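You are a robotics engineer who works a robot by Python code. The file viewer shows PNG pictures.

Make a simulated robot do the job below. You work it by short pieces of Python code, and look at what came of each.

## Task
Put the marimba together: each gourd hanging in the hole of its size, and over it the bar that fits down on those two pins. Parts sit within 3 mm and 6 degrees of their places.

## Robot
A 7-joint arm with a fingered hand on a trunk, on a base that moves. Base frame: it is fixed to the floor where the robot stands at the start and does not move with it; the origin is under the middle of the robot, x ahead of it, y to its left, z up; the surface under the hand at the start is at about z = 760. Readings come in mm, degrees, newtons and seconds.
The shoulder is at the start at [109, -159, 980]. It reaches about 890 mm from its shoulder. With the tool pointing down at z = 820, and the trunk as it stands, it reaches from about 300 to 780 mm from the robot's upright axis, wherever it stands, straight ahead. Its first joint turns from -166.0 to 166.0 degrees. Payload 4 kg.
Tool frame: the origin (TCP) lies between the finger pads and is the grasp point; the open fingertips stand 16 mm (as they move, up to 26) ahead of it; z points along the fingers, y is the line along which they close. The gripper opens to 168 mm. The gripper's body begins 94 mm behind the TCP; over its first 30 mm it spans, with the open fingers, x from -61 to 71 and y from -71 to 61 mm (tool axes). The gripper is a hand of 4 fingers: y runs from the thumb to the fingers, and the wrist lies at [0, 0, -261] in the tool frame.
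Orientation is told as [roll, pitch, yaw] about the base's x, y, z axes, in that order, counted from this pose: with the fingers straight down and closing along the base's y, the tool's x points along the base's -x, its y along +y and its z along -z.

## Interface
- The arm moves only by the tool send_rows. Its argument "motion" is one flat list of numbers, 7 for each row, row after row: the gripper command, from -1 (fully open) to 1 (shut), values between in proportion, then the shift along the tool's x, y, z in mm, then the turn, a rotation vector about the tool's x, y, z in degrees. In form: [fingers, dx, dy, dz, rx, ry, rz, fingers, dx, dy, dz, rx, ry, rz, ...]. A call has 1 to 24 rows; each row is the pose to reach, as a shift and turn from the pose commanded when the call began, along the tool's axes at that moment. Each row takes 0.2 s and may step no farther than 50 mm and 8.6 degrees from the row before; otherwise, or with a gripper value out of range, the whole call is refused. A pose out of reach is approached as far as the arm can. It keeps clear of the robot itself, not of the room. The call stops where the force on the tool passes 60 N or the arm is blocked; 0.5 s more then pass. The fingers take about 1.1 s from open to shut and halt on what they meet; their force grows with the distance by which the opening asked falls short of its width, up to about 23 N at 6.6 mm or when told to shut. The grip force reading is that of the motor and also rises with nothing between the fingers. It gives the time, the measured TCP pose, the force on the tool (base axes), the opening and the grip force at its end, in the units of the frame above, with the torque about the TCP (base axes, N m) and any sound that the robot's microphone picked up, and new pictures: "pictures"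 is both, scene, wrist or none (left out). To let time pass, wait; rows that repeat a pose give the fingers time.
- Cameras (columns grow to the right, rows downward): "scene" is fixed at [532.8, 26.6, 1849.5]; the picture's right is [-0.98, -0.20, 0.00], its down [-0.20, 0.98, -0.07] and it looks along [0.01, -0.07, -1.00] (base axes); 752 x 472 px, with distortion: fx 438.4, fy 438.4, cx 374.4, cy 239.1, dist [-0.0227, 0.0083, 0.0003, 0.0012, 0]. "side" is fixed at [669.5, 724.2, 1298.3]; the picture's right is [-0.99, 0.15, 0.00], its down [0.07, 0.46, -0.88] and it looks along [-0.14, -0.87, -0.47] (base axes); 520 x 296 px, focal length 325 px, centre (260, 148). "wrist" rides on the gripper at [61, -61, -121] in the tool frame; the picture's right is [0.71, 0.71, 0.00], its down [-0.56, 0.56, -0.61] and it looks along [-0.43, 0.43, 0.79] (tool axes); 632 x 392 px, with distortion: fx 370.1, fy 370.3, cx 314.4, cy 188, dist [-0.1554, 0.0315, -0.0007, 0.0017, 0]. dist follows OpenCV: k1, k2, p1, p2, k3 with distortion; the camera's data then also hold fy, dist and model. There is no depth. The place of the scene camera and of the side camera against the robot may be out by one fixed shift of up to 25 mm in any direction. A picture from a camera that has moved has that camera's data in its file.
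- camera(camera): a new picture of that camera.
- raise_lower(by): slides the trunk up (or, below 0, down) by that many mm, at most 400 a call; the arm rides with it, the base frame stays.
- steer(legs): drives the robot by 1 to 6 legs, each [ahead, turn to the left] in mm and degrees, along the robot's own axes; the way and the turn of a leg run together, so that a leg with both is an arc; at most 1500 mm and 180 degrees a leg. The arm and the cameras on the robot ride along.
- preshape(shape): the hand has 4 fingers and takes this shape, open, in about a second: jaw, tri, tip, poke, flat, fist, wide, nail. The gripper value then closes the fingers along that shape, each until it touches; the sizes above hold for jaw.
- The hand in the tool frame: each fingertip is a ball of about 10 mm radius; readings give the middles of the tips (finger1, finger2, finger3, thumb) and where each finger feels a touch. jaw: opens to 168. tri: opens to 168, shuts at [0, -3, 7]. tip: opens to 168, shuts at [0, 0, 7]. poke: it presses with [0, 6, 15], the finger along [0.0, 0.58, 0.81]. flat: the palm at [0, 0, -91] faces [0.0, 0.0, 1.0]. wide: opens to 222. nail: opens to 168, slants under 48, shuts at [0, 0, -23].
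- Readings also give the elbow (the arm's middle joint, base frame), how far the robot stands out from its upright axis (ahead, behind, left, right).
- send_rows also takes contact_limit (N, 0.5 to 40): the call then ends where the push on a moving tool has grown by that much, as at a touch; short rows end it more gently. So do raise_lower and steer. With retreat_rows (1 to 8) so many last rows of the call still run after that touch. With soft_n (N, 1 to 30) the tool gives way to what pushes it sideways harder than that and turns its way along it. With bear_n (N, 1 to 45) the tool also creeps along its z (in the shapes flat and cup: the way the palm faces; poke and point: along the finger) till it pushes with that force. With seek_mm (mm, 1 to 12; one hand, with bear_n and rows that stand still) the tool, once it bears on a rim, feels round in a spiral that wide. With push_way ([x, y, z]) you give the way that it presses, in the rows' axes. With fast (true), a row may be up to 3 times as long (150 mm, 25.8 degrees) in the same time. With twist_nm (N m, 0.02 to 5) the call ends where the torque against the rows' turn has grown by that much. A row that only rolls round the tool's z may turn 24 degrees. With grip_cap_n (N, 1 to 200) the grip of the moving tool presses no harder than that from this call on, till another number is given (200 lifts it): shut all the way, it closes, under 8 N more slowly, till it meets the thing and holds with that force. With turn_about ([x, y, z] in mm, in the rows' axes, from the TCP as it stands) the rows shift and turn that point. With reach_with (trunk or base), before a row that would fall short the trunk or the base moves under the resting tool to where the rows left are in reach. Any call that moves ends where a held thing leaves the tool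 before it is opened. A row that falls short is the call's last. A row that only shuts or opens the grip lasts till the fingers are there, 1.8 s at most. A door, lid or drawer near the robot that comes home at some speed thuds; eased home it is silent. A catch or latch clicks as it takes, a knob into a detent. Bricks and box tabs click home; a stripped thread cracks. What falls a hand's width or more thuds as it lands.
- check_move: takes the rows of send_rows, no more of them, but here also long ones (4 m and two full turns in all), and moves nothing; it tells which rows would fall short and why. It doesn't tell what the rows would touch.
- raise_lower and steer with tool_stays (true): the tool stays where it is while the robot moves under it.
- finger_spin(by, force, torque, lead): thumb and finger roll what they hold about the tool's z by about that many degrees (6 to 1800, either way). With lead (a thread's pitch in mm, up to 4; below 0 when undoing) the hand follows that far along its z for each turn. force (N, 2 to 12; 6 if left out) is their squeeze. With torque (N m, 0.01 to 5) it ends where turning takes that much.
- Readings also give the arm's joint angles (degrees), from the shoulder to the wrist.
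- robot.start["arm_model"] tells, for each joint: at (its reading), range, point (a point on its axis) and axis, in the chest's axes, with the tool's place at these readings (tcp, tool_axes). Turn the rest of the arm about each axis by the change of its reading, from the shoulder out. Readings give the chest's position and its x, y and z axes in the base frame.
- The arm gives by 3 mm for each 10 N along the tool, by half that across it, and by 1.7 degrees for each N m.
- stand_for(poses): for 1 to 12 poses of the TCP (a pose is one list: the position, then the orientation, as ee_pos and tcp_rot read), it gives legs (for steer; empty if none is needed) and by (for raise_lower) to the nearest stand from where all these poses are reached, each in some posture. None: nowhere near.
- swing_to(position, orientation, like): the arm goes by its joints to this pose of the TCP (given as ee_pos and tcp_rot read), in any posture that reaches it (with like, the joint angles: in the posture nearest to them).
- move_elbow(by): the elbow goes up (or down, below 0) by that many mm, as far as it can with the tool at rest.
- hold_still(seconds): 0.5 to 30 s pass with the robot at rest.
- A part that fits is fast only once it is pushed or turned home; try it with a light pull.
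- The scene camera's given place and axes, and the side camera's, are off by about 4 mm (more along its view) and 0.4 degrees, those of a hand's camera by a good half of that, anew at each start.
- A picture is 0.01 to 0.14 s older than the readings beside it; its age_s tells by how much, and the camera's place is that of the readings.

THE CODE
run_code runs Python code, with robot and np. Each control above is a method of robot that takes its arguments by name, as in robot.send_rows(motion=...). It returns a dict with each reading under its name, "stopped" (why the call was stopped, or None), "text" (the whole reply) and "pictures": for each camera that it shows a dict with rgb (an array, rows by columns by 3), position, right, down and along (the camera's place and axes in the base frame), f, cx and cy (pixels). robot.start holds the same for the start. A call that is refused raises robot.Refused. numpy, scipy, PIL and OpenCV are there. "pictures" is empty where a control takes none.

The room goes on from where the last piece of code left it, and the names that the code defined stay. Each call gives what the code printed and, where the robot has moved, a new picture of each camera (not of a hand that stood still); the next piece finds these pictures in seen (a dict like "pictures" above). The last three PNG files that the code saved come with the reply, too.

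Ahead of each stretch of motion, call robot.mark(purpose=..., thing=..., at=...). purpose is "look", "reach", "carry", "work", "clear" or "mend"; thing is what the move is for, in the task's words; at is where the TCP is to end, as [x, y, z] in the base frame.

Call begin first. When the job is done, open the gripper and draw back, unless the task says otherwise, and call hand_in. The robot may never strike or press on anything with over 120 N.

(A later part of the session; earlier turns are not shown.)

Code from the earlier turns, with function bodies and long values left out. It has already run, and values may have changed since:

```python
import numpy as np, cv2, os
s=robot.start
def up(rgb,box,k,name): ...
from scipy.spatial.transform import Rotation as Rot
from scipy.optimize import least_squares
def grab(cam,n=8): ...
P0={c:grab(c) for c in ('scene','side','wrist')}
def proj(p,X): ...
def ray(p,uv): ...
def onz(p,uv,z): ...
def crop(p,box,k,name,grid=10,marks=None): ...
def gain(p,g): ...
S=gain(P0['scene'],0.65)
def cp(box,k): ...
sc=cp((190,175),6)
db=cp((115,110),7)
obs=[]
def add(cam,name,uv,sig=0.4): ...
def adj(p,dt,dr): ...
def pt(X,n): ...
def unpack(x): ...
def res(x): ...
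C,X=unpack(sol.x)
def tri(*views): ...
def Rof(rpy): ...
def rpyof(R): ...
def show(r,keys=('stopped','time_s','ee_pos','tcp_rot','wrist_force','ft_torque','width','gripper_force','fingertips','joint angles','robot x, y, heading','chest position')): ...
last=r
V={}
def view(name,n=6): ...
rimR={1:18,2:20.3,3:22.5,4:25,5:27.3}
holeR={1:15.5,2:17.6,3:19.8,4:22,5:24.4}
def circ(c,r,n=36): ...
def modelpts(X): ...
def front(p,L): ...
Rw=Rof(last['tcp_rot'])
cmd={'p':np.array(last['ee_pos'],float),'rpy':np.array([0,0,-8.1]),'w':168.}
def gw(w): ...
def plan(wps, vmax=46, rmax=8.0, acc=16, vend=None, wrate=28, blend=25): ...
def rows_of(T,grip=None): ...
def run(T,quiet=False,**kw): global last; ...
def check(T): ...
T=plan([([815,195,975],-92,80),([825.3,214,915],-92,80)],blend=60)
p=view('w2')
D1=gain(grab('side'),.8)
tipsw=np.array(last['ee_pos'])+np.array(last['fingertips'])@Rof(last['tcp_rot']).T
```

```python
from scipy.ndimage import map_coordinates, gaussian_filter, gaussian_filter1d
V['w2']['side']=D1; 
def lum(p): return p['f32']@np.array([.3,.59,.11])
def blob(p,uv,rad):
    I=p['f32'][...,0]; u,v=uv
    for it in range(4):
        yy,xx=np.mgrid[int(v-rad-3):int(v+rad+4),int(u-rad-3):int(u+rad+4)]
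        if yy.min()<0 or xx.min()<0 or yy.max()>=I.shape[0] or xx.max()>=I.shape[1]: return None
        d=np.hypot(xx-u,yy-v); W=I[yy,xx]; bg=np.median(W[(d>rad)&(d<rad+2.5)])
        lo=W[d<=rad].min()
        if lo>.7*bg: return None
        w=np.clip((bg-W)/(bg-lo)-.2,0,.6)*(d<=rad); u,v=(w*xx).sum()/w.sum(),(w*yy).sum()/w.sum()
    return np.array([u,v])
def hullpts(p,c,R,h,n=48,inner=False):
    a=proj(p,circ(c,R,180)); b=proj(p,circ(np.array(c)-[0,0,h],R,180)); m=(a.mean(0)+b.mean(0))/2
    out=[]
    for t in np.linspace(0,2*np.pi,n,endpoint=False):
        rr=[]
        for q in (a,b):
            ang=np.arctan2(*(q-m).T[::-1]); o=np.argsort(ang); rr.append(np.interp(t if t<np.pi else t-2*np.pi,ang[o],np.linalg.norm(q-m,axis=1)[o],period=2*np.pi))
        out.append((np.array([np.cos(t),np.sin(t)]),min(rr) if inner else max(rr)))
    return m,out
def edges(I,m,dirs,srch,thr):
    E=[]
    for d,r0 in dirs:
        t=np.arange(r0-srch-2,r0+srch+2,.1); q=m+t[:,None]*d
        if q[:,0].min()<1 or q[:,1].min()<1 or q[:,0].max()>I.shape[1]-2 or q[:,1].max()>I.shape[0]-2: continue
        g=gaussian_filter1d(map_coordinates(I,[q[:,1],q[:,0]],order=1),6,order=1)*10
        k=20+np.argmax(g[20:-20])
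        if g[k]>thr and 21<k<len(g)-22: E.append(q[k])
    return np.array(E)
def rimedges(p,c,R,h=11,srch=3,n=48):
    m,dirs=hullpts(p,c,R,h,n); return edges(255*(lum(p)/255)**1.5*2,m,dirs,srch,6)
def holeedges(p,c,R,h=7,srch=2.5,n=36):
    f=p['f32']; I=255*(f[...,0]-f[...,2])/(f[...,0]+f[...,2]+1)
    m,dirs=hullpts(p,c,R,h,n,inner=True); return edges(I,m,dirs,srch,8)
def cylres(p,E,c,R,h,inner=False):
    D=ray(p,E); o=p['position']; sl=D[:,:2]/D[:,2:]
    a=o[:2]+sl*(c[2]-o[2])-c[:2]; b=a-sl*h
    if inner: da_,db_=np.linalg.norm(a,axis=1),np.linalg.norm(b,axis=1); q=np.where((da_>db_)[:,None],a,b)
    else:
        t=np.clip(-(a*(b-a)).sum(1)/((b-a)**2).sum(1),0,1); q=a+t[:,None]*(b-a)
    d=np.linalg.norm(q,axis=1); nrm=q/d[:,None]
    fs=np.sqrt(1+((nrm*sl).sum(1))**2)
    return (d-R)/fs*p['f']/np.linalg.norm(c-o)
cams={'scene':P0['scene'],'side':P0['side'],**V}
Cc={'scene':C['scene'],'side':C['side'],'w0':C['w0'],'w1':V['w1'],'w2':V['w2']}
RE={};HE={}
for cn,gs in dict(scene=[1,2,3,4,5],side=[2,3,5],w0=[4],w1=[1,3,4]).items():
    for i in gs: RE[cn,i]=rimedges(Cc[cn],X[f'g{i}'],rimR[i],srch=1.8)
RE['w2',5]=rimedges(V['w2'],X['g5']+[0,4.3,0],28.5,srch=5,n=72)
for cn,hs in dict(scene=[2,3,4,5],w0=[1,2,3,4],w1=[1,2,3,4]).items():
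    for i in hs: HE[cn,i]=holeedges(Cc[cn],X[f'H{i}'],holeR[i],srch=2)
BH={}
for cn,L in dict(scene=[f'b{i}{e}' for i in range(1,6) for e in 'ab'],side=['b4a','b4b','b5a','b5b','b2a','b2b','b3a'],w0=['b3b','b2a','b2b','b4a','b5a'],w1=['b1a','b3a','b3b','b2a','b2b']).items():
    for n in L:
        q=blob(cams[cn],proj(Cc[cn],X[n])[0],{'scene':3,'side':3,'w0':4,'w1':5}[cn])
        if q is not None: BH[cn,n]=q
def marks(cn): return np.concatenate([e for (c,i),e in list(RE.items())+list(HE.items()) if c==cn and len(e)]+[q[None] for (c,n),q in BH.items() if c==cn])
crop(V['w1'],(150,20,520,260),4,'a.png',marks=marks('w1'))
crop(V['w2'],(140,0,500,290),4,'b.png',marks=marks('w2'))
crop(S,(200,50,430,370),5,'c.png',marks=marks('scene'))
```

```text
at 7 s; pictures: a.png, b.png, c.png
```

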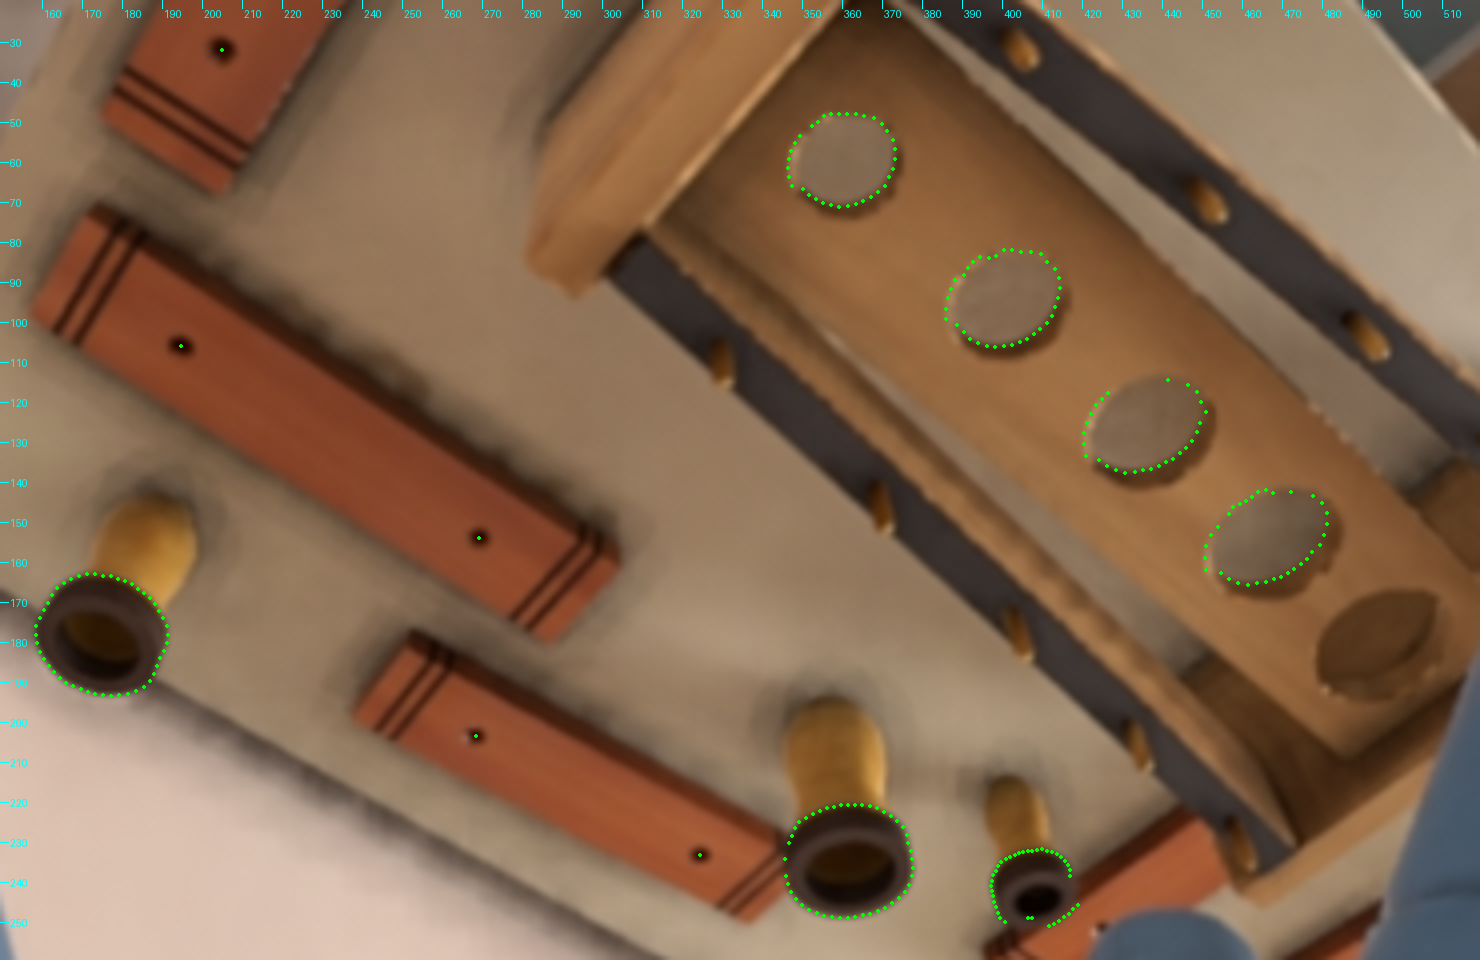

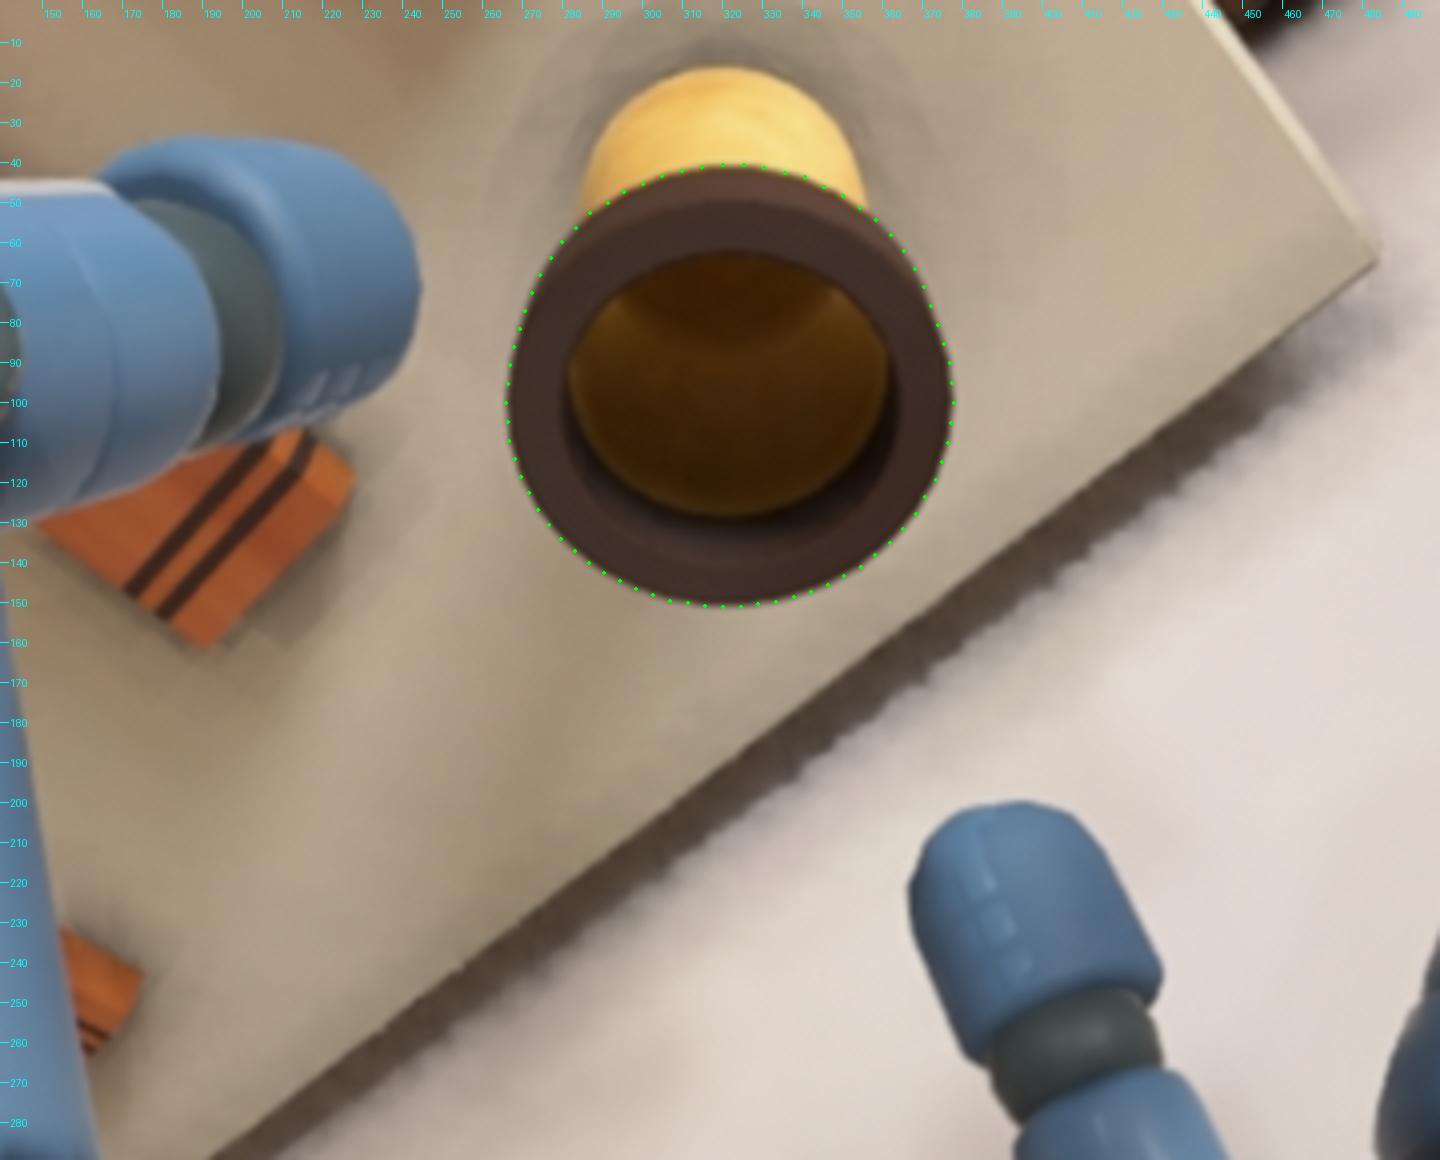

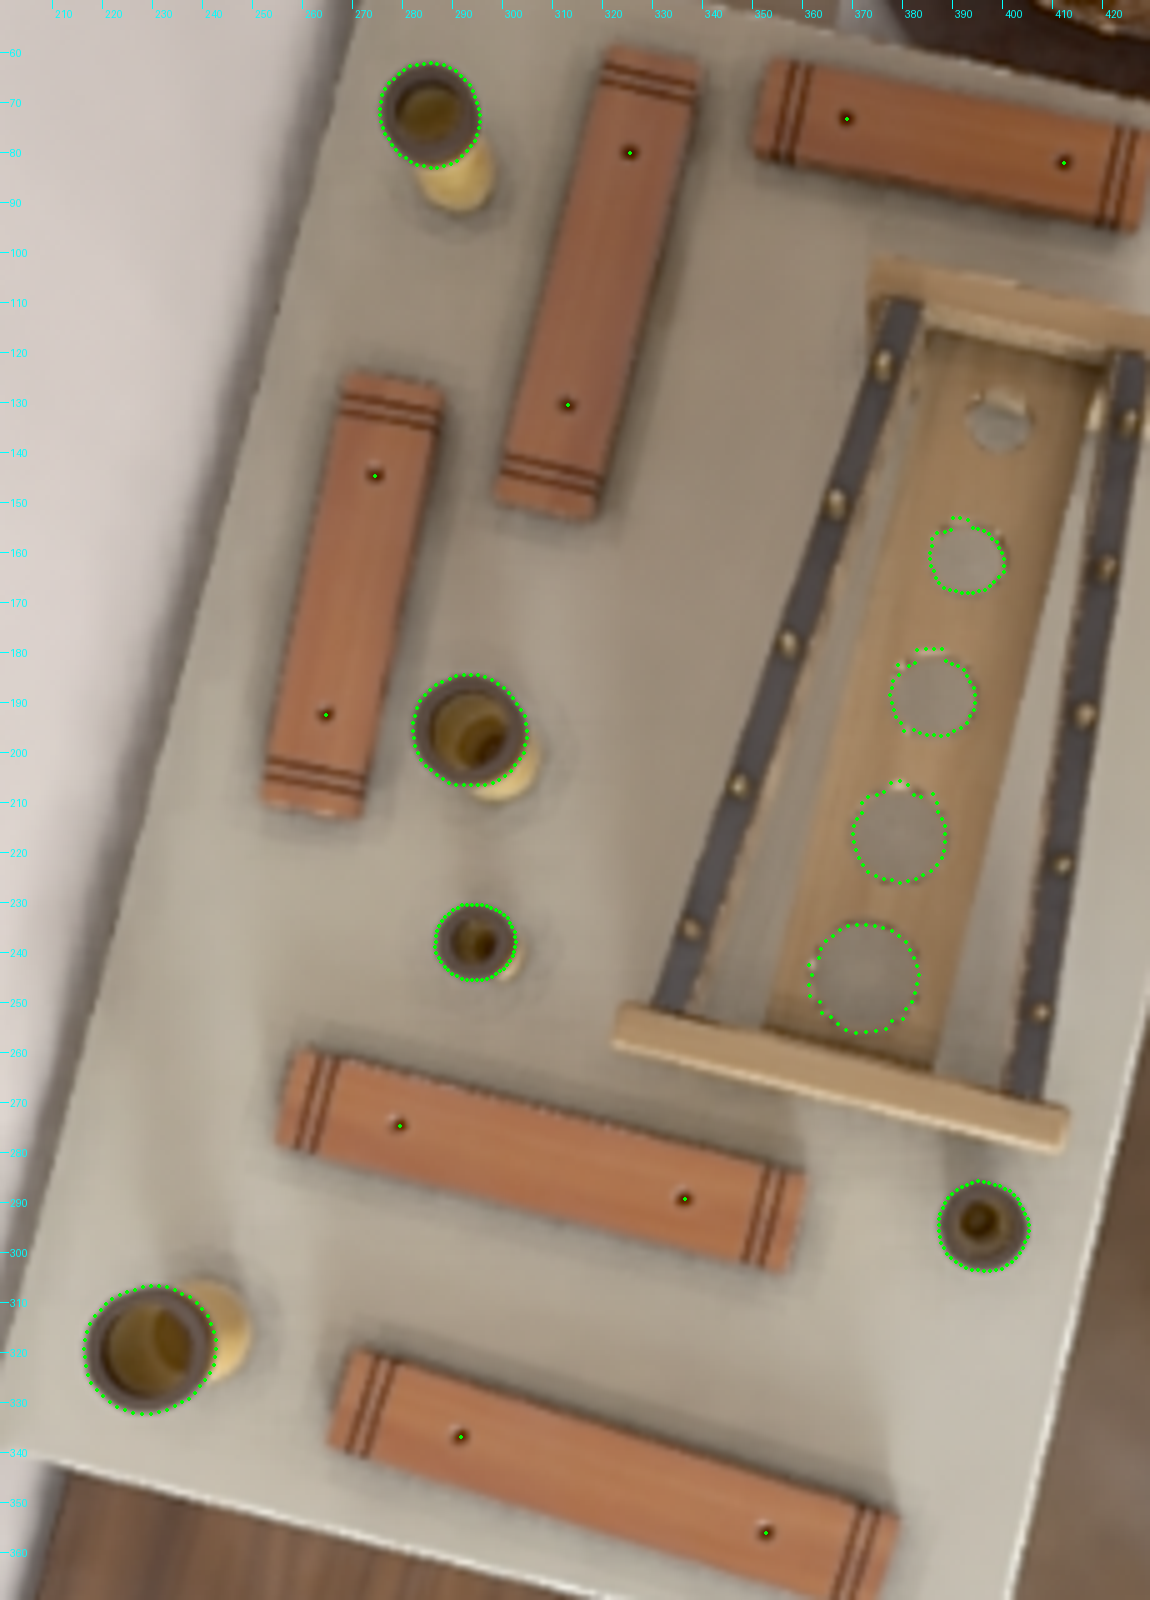

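```python
def rimedges(p,c,R,h=12,srch=3,n=48):
    m,dirs=hullpts(p,c,R,h,n); return edges(lum(p),m,dirs,srch,4)
for (cn,i) in list(RE):
    RE[cn,i]=rimedges(Cc[cn],X[f'g{i}'],rimR[i],srch=1.8) if cn!='w2' else rimedges(V['w2'],X['g5']+[0,4.3,0],28.5,srch=5,n=72)
PAR={}  # name -> [value, prior, sigma]
def par(n,v,sig=None,prior=None):
    v=np.atleast_1d(np.array(v,float)); PAR[n]=[v.copy(),v.copy() if prior is None else np.atleast_1d(np.array(prior,float)),None if sig is None else np.broadcast_to(np.array(sig,float),v.shape).copy()]
par('shift',[0,0,0],14); par('scene',np.zeros(6),[3,3,5,.3,.3,.3]); par('side',np.zeros(6),[3,5,4,.3,.3,.3]); par('mount',np.zeros(6),[2,2,2,.25,.25,.25])
par('frame',[536.3,-146.7,-2.3,66.1,67.1,5.6],[50,50,10,5,10,3]); par('fz',[857.7,7,883.8,906],[20,3,20,20]); par('hr',[19.8,2.2],[5,2])
par('table',760,3); par('barT',14,3); par('rimh',12,3); par('barW',49,3); par('barL',[240,20],[20,5])
for i in range(1,6):
    a,b=X[f'b{i}a'],X[f'b{i}b']; par(f'b{i}',[*((a+b)/2)[:2],np.degrees(np.arctan2(*(a-b)[1::-1]))],100); par(f'g{i}',[*X[f'g{i}'],rimR[i]],100)
for n in('T1','T2'): par(n,X[n][:2],100)
par('T3',[924.5,290],100)
def addview(n): par('v_'+n,np.zeros(6),[.4,.4,.4,.07,.07,.07]); cams[n]=V[n]
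for n in V: addview(n)
def getcam(M,n):
    if n in('scene','side'): return adj(cams[n],M['shift']+M[n][:3],M[n][3:])
    p=cams[n] if isinstance(n,str) else n
    R=Rof(p['rot']); q=adj(p,R@M['mount'][:3],R@M['mount'][3:])
    if isinstance(n,str): q=adj(q,M['v_'+n][:3],M['v_'+n][3:])
    return q
def P3(M,n):
    if n[0] in 'FNH':
        cx,cy,th,pit,h0,dh=M['frame']; th=np.radians(th); ex=np.array([np.cos(th),np.sin(th)]); ey=np.array([-ex[1],ex[0]]); i=int(n[-1])-3
        c=np.array([cx,cy])+ey*pit*i; zs,_,zr,zp=M['fz']
        if n[0]=='H': return np.r_[c,zs]
        return np.r_[c+ex*(h0+dh*i)*(1 if n[0]=='F' else -1),{'t':zp,'b':zr,'m':.6*zp+.4*zr}[n[1]]]
    if n[0]=='b':
        i=int(n[1]); x,y,th=M[n[:2]]; th=np.radians(th); ex=np.array([np.cos(th),np.sin(th)]); ey=np.array([-ex[1],ex[0]]); z=M['table'][0]+M['barT'][0]
        sg=1 if n[2]=='a' else -1
        if len(n)==3: return np.r_[np.array([x,y])+ex*sg*(M['frame'][4]+M['frame'][5]*(i-3)),z]
        return np.r_[np.array([x,y])+ex*sg*(M['barL'][0]+M['barL'][1]*(i-3))/2+ey*(1 if n[3]=='+' else -1)*M['barW'][0]/2,z]
    if n[0]=='g': return M[n][:3]
    if n[0]=='T': return np.r_[M[n],M['table'][0]]
PO=[(c,n,uv,sg) for c,n,uv,sg in obs if n[0] in 'FNT']+[(c,n,uv,.8) for c,n,uv,sg in obs if n[0]=='H' and c=='side']+[('side','g1',np.array(db(569,482)),.7),('side','g4',np.array(db(521,307)),.7)]
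w1b=cp((310,0),5); w2c=cp((140,0),4)
for n,q in dict(Nt1=(484,174),Nt2=(721,366),Nt3=(925,539),Nt4=(1099,690),Ft1=(107,577),Ft2=(307,760),Ft3=(483,918),Ft4=(633,1059),Ft5=(764,1180)).items(): PO.append(('w1',n,np.array(w1b(*q)),.7))
PO+=[('w2','T3',np.array(w2c(1383,258)),1.2),('scene','T3',np.array(sc(38,975)),.8),('w2','b4a-',np.array(w2c(206,651)),1),('w2','b4a+',np.array(w2c(340,506)),1.5)]
for n,q in {'b5a-':sc(487,868),'b5b-':sc(1142,1073),'b5b+':sc(1108,1188),'b5a+':sc(453,985),'b4a-':sc(420,507),'b4b-':sc(1029,655),'b4b+':sc(1003,777),'b4a+':sc(391,624)}.items(): PO.append(('scene',n,np.array(q),.7))
TIPO=[]  # fingertips seen by fixed cameras: (cam, world point by readings, uv, sigma)
c2=cp((60,100),7); c1=cp((195,0),9); c0=cp((240,0),10); s0=cp((425,0),7)
def tw(n): return V[n]['ee']+V[n]['tips']@Rof(V[n]['rot']).T
V['w0']['tips']=np.array(s['fingertips'])
def fit(verbose=True):
    keys=list(PAR); sizes=[len(PAR[k][0]) for k in keys]; off=np.r_[0,np.cumsum(sizes)]
    def un(x): return {k:x[off[i]:off[i+1]] for i,k in enumerate(keys)}
    def rs(x,det=None):
        M=un(x); K={n:getcam(M,n) for n in cams}; r=[]
        def put(tag,a,sg):
            r.append(np.ravel(a)/sg)
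            if det is not None: det.append((tag,np.ravel(a)))
        for c,n,uv,sg in PO: put((c,n),proj(K[c],P3(M,n))[0]-uv,sg)
        for (c,n),uv in BH.items(): put((c,n),proj(K[c],P3(M,n))[0]-uv,.2 if c in('scene',) else .35)
        for (c,i),E in RE.items(): put((c,'rim',i),cylres(K[c],E,M[f'g{i}'][:3],M[f'g{i}'][3],M['rimh'][0]),1.0)
        for (c,i),E in HE.items(): put((c,'hole',i),cylres(K[c],E,P3(M,f'H{i}'),M['hr'][0]+M['hr'][1]*(i-3),M['fz'][1],True),1.4)
        for c,Xw,uv,sg in TIPO: put((c,'tip'),proj(K[c],Xw)[0]-uv,sg)
        for f in EXTRA: f(M,K,put)
        for k in keys:
            if PAR[k][2] is not None: r.append((M[k]-PAR[k][1])/PAR[k][2])
        return np.concatenate(r)
    so=least_squares(rs,np.concatenate([PAR[k][0] for k in keys]),loss='soft_l1',x_scale='jac',max_nfev=30)
    M=un(so.x); cov=np.linalg.inv(so.jac.T@so.jac); SD=un(np.sqrt(np.diag(cov)))
    for k in keys: PAR[k][0]=M[k].copy()
    det=[]; rs(so.x,det)
    if verbose:
        print('cost',so.cost)
        for k in keys:
            if verbose is True or k in verbose: print(k,M[k],'+-',SD[k])
        for t,a in det:
            if np.sqrt(np.mean(a**2))>.9: print('  big',t,a if len(a)<3 else np.sqrt(np.mean(a**2)))
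    return M
EXTRA=[]
import time; t0=time.time(); M=fit(); print(time.time()-t0)
Ks=getcam(M,'side'); Kc=getcam(M,'scene')
crop(V['w2']['side'],(60,100,230,290),7,'c.png',marks=proj(Ks,tw('w2')))
print(proj(Ks,tw('w1')),[c1(*q) for q in[(882,217),(535,315),(188,218)]])
print(proj(Ks,tw('w0')),[c0(*q) for q in[(920,320),(713,372),(323,343),(548,286)]])
print(proj(Kc,tw('w0')),[s0(*q) for q in[(925,742),(463,1052),(137,585)]])
```

```text
cost 71.94483032989062
shift [-4.16 11.03  0.22] +- [3.94 3.78 4.37]
scene [-2.76  1.11  2.58  0.26 -0.09 -0.02] +- [3.63 3.   3.85 0.15 0.16 0.15]
side [ 2.34 -1.91 -1.55  0.12 -0.1   0.12] +- [3.46 4.04 3.57 0.1  0.15 0.15]
mount [-3.16  1.54  0.77 -0.12  0.09 -0.3 ] +- [2.06 1.49 1.95 0.11 0.12 0.16]
frame [ 537.76 -143.73   -2.1    66.15   67.03    5.49] +- [1.38 1.19 0.16 0.24 0.24 0.08]
fz [859.38   9.55 885.08 907.17] +- [2.23 0.99 2.17 2.11]
hr [19.94  2.32] +- [0.24 0.1 ]
table [761.72] +- [2.46]
barT [14.31] +- [1.74]
rimh [12.26] +- [0.47]
barW [48.71] +- [1.21]
barL [239.3   19.38] +- [3.17 2.09]
b1 [ 583.66 -438.72   -0.45] +- [1.48 1.39 0.38]
g1 [726.2    8.04 830.03  17.11] +- [1.14 1.31 2.44 0.29]
b2 [ 833.7  -151.06  -89.24] +- [0.91 0.95 0.29]
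g2 [466.88  90.52 839.36  20.2 ] +- [1.79 1.85 2.3  0.29]
b3 [ 745.69 -333.52  -91.67] +- [1.07 1.   0.27]
g3 [ 828.27 -373.34  846.63   22.61] +- [1.06 1.   2.31 0.25]
b4 [681.6  105.78  -2.64] +- [1.3 1.6 0.3]
g4 [744.75 -86.51 855.15  25.06] +- [1.02 1.07 2.27 0.23]
b5 [614.97 251.6   -5.58] +- [1.63 2.06 0.26]
g5 [825.62 218.47 863.89  27.97] +- [1.27 1.74 2.26 0.24]
T1 [416.58 316.06] +- [2.51 2.87]
T2 [ 897.66 -497.86] +- [2.25 2.43]
T3 [927.75 297.37] +- [2.01 2.14]
v_w0 [-0.06  0.05  0.07  0.01 -0.01  0.11] +- [0.38 0.38 0.38 0.06 0.06 0.09]
v_w1 [ 0.07 -0.01  0.05  0.01  0.01 -0.04] +- [0.38 0.38 0.38 0.06 0.06 0.08]
v_w2 [-0.01 -0.06 -0.16  0.01  0.01 -0.01] +- [0.4  0.4  0.44 0.07 0.07 0.07]
  big ('scene', 'b4b-') [0.39 1.52]
33.862104654312134
[[292.1   24.5 ]
 [253.64  35.47]
 [215.29  24.62]
 [254.1   26.41]] [(292.5, 23.61111111111111), (253.94444444444446, 34.5), (215.38888888888889, 23.72222222222222)]
[[330.85  32.04]
 [310.28  37.89]
 [271.99  33.4 ]
 [294.35  28.36]] [(331.5, 31.5), (310.8, 36.7), (271.8, 33.8), (294.3, 28.1)]
[[553.96 105.04]
 [488.95 147.04]
 [444.25  82.6 ]
 [508.78  41.08]] [(556.6428571428571, 105.5), (490.6428571428571, 149.78571428571428), (444.07142857142856, 83.07142857142857)]
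at 7 s; pictures: c.png
```

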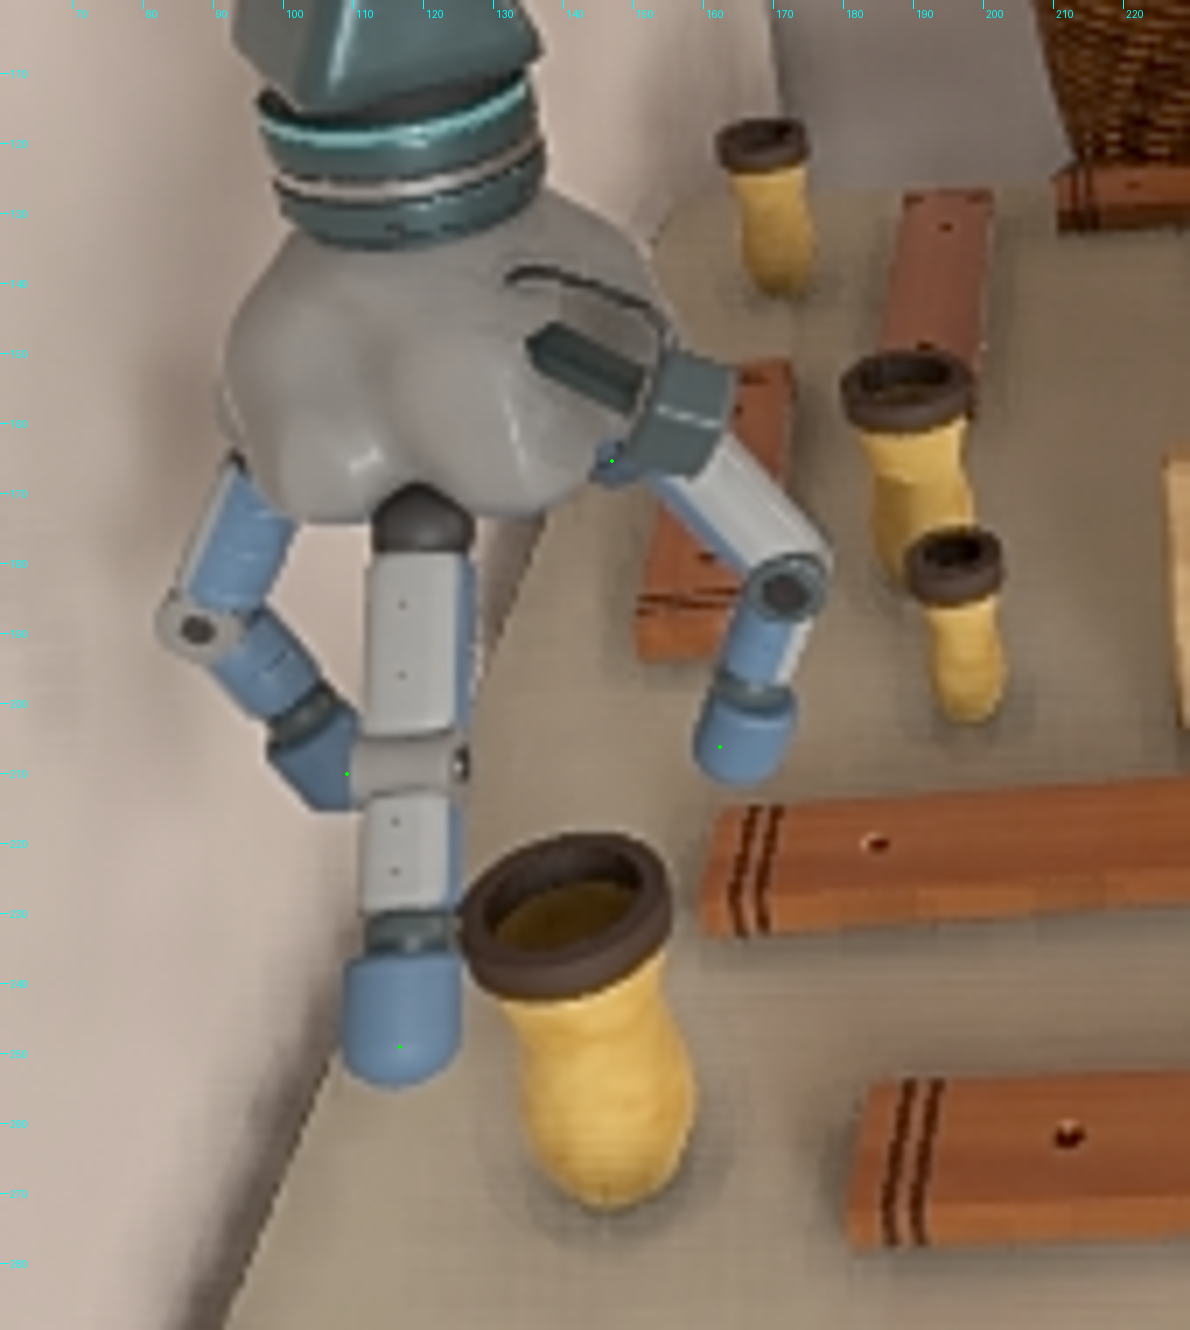

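```python
import datetime; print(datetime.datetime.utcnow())
T=plan([([825.5,219,890],),([825.5,219,866.5],None,74)],vmax=20,acc=10)
run(T)
p=view('w3'); addview('w3')
K=getcam(M,'w3'); g=M['g5']
RE['w3',5]=rimedges(K,g[:3],g[3],srch=5,n=72)
crop(p,(140,40,500,320),4,'a.png',grid=20,marks=np.r_[RE['w3',5],proj(K,tw('w3')[[1,3]])])
print(np.round(cylres(K,RE['w3',5],g[:3],g[3],12.2),1))
D1=gain(grab('side'),.8); V['w3']['side']=D1
crop(D1,(80,170,200,290),9,'c.png',marks=proj(Ks,tw('w3')))
```

```text
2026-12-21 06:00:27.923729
stopped: None | time_s: 8.3 | ee_pos: [826.6, 217.7, 865.0] | tcp_rot: [0.3, -0.1, -92.0] | wrist_force: [0.5, 0.2, -0.3] | ft_torque: [0.03, -0.02, 0.0] | width: 75.0 | gripper_force: 0.0 | fingertips: [[123.4, -0.2, -13.6], [0.3, 46.0, 5.7], [-124.2, 0.4, -12.5], [0.0, -47.0, 6.2]] | joint angles: [-0.2, -40.3, 47.5, 66.7, 0.4, 65.8, 34.0] | robot x, y, heading: [187.0, -13.3, -8.2] | chest position: [186.0, -12.6, 1060.6] | joints allow a turn about the tool's z of: [140.0, -210.0]
   cmd [825.5 219.  866.5] [  0.   0. -92.] err [ 1.1 -1.3 -1.5]
Traceback (most recent call last):
  File "code13", line 6, in <module>
    K=getcam(M,'w3'); g=M['g5']
  File "code12", line 22, in getcam
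    if isinstance(n,str): q=adj(q,M['v_'+n][:3],M['v_'+n][3:])
                                  ~^^^^^^^^
KeyError: 'v_w3'
at 8 s; pictures: scene, wrist, side
```

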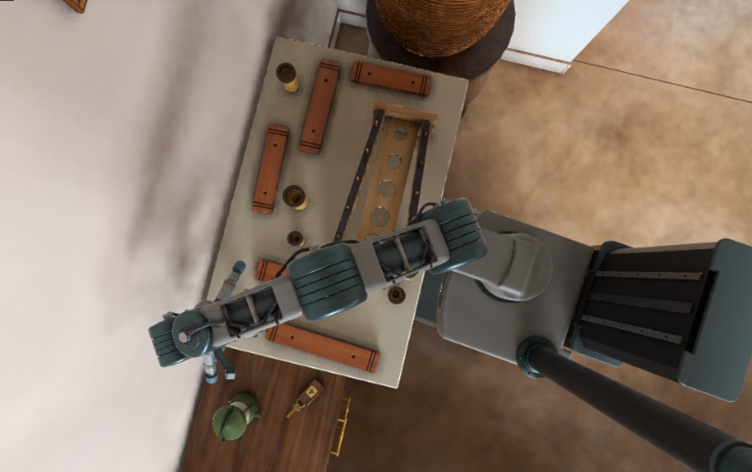

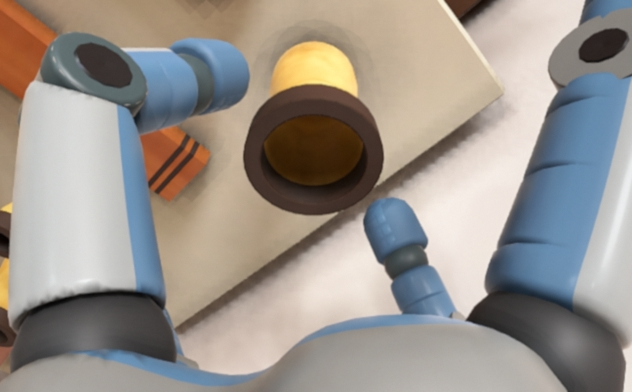

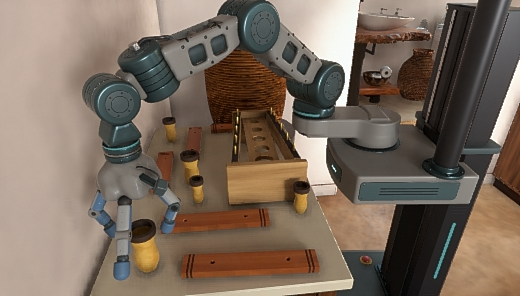

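```python
def curM(): return {k:v[0] for k,v in PAR.items()}
M=curM()
K=getcam(M,'w3'); g=M['g5']
RE['w3',5]=rimedges(K,g[:3],g[3],srch=7,n=72)
print(np.round(cylres(K,RE['w3',5],g[:3],g[3],12.2),1))
q=V['w3'];R=Rof(q['rot']); print(R.T@(q['position']-q['ee']),R.T@q['right'],R.T@q['along'])
w3c=cp((0,0),1)
M=fit(verbose=['mount','g5','table','rimh','v_w2','v_w3','frame','fz'])
K=getcam(M,'w3')
crop(p,(140,20,520,320),4,'a.png',grid=20,marks=np.r_[RE['w3',5],proj(K,tw('w3')[[1,3]]),proj(K,[P3(M,n) for n in('T3','b4a-','b4a+')])])
D1=gain(grab('side'),.8); V['w3']['side']=D1
crop(D1,(80,170,200,290),9,'c.png',marks=proj(getcam(M,'side'),tw('w3')))
```

```text
[-1.6 -1.4 -1.2 -0.7 -0.8 -0.2 -0.4  0.5  0.5  0.9  0.8  1.2  1.2  0.6  0.8  1.2  1.1  1.3  1.2  1.4  1.4  1.5  1.3  1.5  1.6  1.5  1.4  1.4  1.2  1.3  1.1
  1.   0.7  0.7  0.2  0.2 -0.2 -0.1 -0.3 -0.4 -0.4 -0.6 -0.7 -0.9 -0.9 -1.1 -1.1 -1.2 -1.1 -1.5 -1.3 -1.6 -1.6 -1.6 -1.8 -1.7 -1.9 -1.9 -1.9 -2.  -1.7 -2.
 -1.8 -2.  -1.9 -2.  -1.8 -1.8 -1.7 -1.8 -1.8 -1.6]
[  61.    -60.14 -121.52] [0.71 0.71 0.  ] [-0.43  0.43  0.79]
cost 74.33382373779781
mount [-2.77  1.3   0.74 -0.11  0.08 -0.28] +- [1.93 1.43 1.92 0.11 0.12 0.16]
frame [ 537.54 -143.93   -2.11   66.17   67.06    5.49] +- [1.28 1.18 0.16 0.23 0.23 0.08]
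fz [859.29   9.56 885.01 907.09] +- [2.17 0.99 2.11 2.06]
table [761.64] +- [2.38]
rimh [12.5] +- [0.36]
g5 [825.59 218.34 863.86  27.92] +- [1.23 1.67 2.11 0.21]
v_w2 [ 0.15 -0.44 -0.28 -0.01  0.   -0.02] +- [0.35 0.49 0.44 0.07 0.07 0.07]
v_w3 [-0.17  0.31  0.09  0.01  0.01  0.  ] +- [0.35 0.47 0.36 0.07 0.07 0.07]
  big ('scene', 'b4b-') [0.39 1.52]
at 8 s; pictures: a.png, c.png
```

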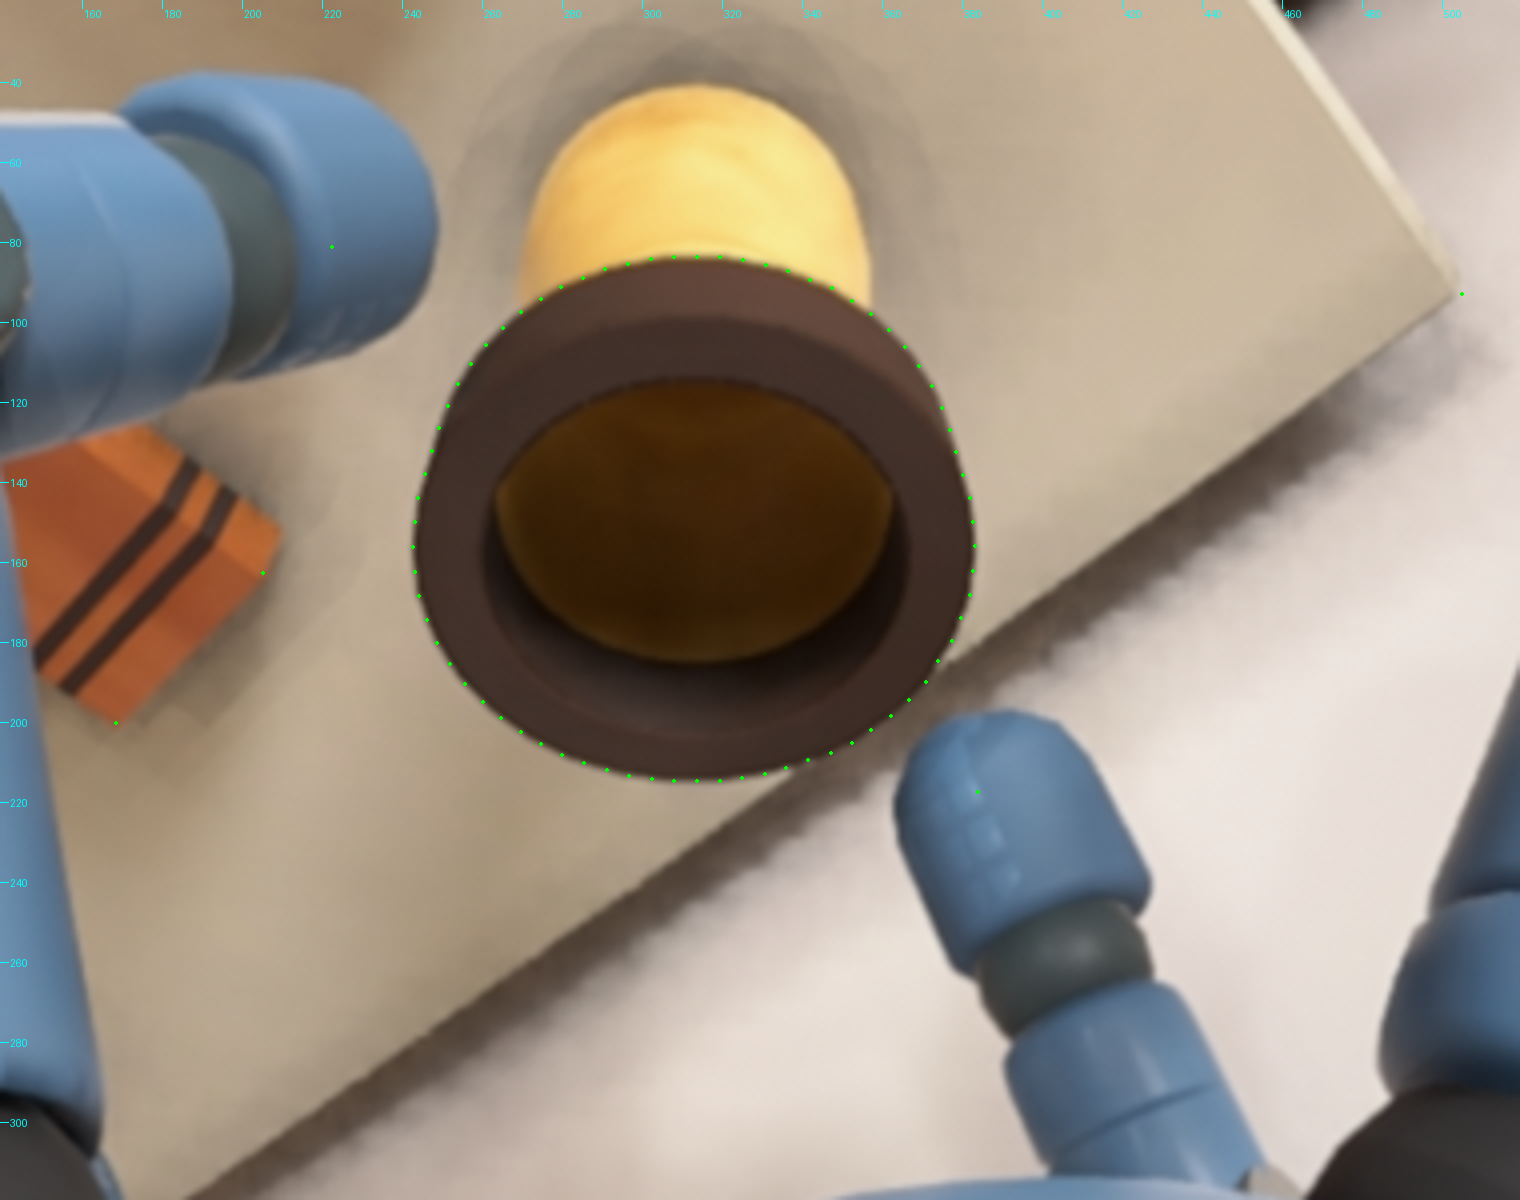

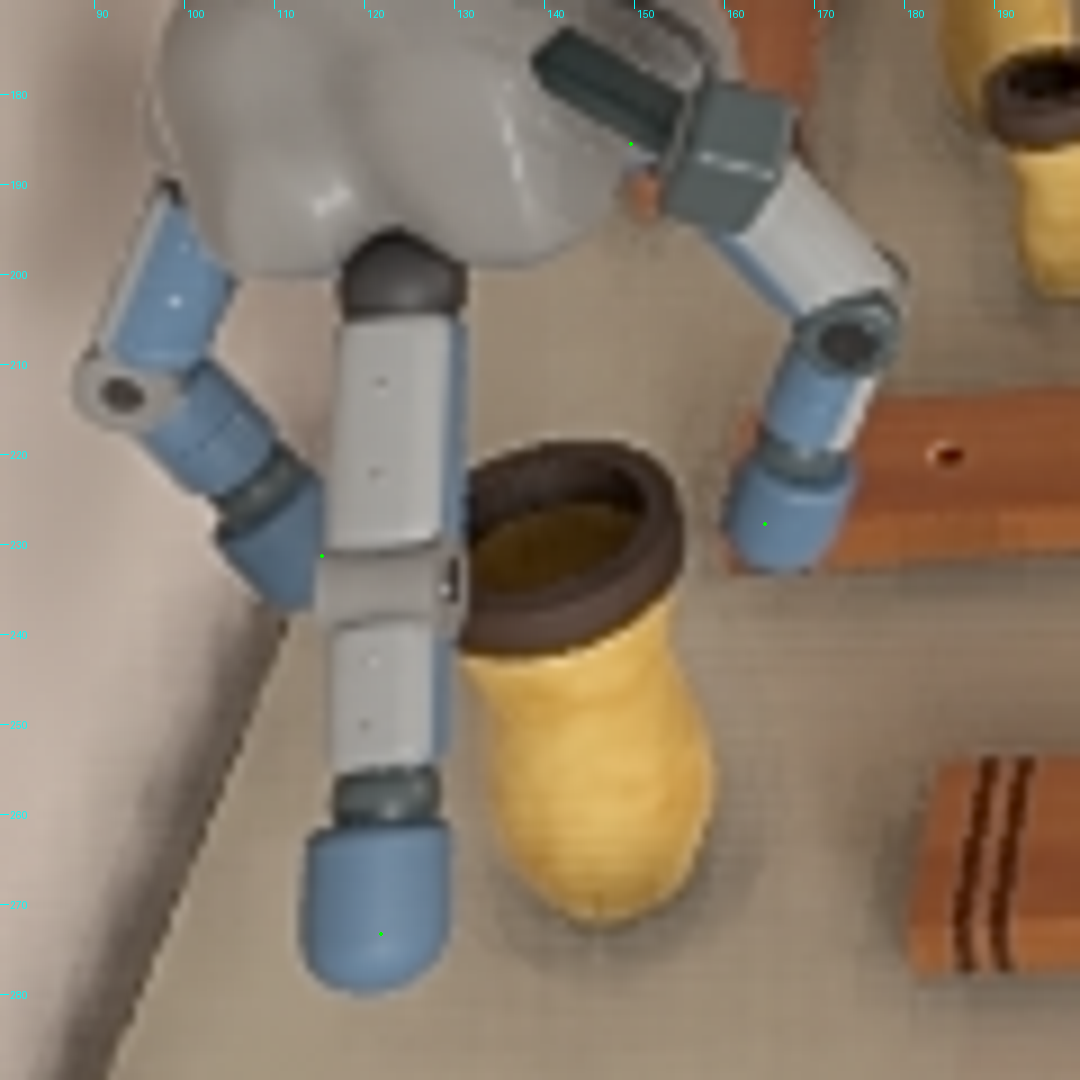

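```python
def Rcam(p): return np.stack([p['right'],p['down'],p['along']],1)
for k in V:
    q=V[k];R=Rof(q['rot']); print(k,R.T@(q['position']-q['ee']),Rot.from_matrix(R.T@Rcam(q)).as_euler('xyz',degrees=True),q['position'],q['ee'])
def hold(w,n=1,**kw):
    T=np.tile(np.r_[cmd['p'],cmd['rpy'],w],(n,1)); return run(T,**kw)
r=hold(40,1,grip_cap_n=10); print(r['text'])
p=view('w4')
crop(p,(140,20,520,320),4,'a.png',grid=20,marks=RE['w3',5])
print(p['position'],Rot.from_matrix(Rof(p['rot']).T@Rcam(p)).as_euler('xyz',degrees=True))
```

```text
w0 [  61.5   -61.28 -119.21] [-37.76   0.04  45.16] [ 320.  -347.6 1266.6] [ 381.6 -286.  1147.6]
w1 [  61.69  -60.5  -118.8 ] [-37.94  -0.02  45.04] [ 451.8 -402.1 1266.8] [ 521.4 -350.9 1148. ]
w2 [  61.06  -61.27 -120.83] [-37.8    0.05  45.02] [ 766.   277.5 1035.9] [825.4 213.8 915.5]
w3 [  61.    -60.14 -121.52] [-37.8   -0.06  45.01] [768.  281.  986.1] [826.6 217.7 865. ]
stopped: None | time_s: 9.6 | ee_pos: [826.7, 217.7, 864.8] | tcp_rot: [0.2, -0.1, -92.0] | wrist_force: [0.2, -0.1, 0.1] | ft_torque: [0.01, -0.01, -0.02] | width: 52.6 | gripper_force: 9.5 | fingertips: [[113.0, -0.2, -3.8], [0.3, 34.0, 6.2], [-112.6, -0.2, -2.9], [-0.4, -33.3, 6.9]] | joint angles: [-0.2, -40.3, 47.5, 66.7, 0.4, 65.8, 34.0] | robot x, y, heading: [187.0, -13.3, -8.2] | chest position: [186.1, -12.6, 1060.6] | mean force: [-0.26, 0.01, -0.01] | touch: [None, [-1.0, 26.7, 6.2], None, [1.0, -27.3, 7.0]] | joints allow a turn about the tool's z of: [140.0, -210.0]
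   cmd [825.5 219.  866.5] [  0.   0. -92.] err [ 1.2 -1.3 -1.7]
time_s: 9.6
ee_pos: [826.7, 217.7, 864.8]
tcp_rot: [0.2, -0.1, -92.0]
wrist_force: [0.2, -0.1, 0.1]
mean force: [-0.26, 0.01, -0.01]
ft_torque: [0.01, -0.01, -0.02]
width: 52.6
gripper_force: 9.5
shape: tip
fingertips: [[113.0, -0.2, -3.8], [0.3, 34.0, 6.2], [-112.6, -0.2, -2.9], [-0.4, -33.3, 6.9]]
touch: [-, [-1.0, 26.7, 6.2], -, [1.0, -27.3, 7.0]]
joint angles: [-0.2, -40.3, 47.5, 66.7, 0.4, 65.8, 34.0]
elbow: [592.3, 71.1, 1210.6]
joints allow a turn about the tool's z of: [140.0, -210.0]
trunk travel left (down, up): [-544.0, 46.0]
robot x, y, heading: [187.0, -13.3, -8.2]
stands out: [684.0, 256.0, 447.0, 267.0]
chest position: [186.1, -12.6, 1060.6]
chest axes: [[0.9898, -0.1425, -0.0001], [0.1425, 0.9898, -0.0002], [0.0001, 0.0001, 1.0]]
[768.1 281.  986. ] [-37.87   0.01  45.02]
at 10 s; pictures: scene, wrist, side, a.png
```

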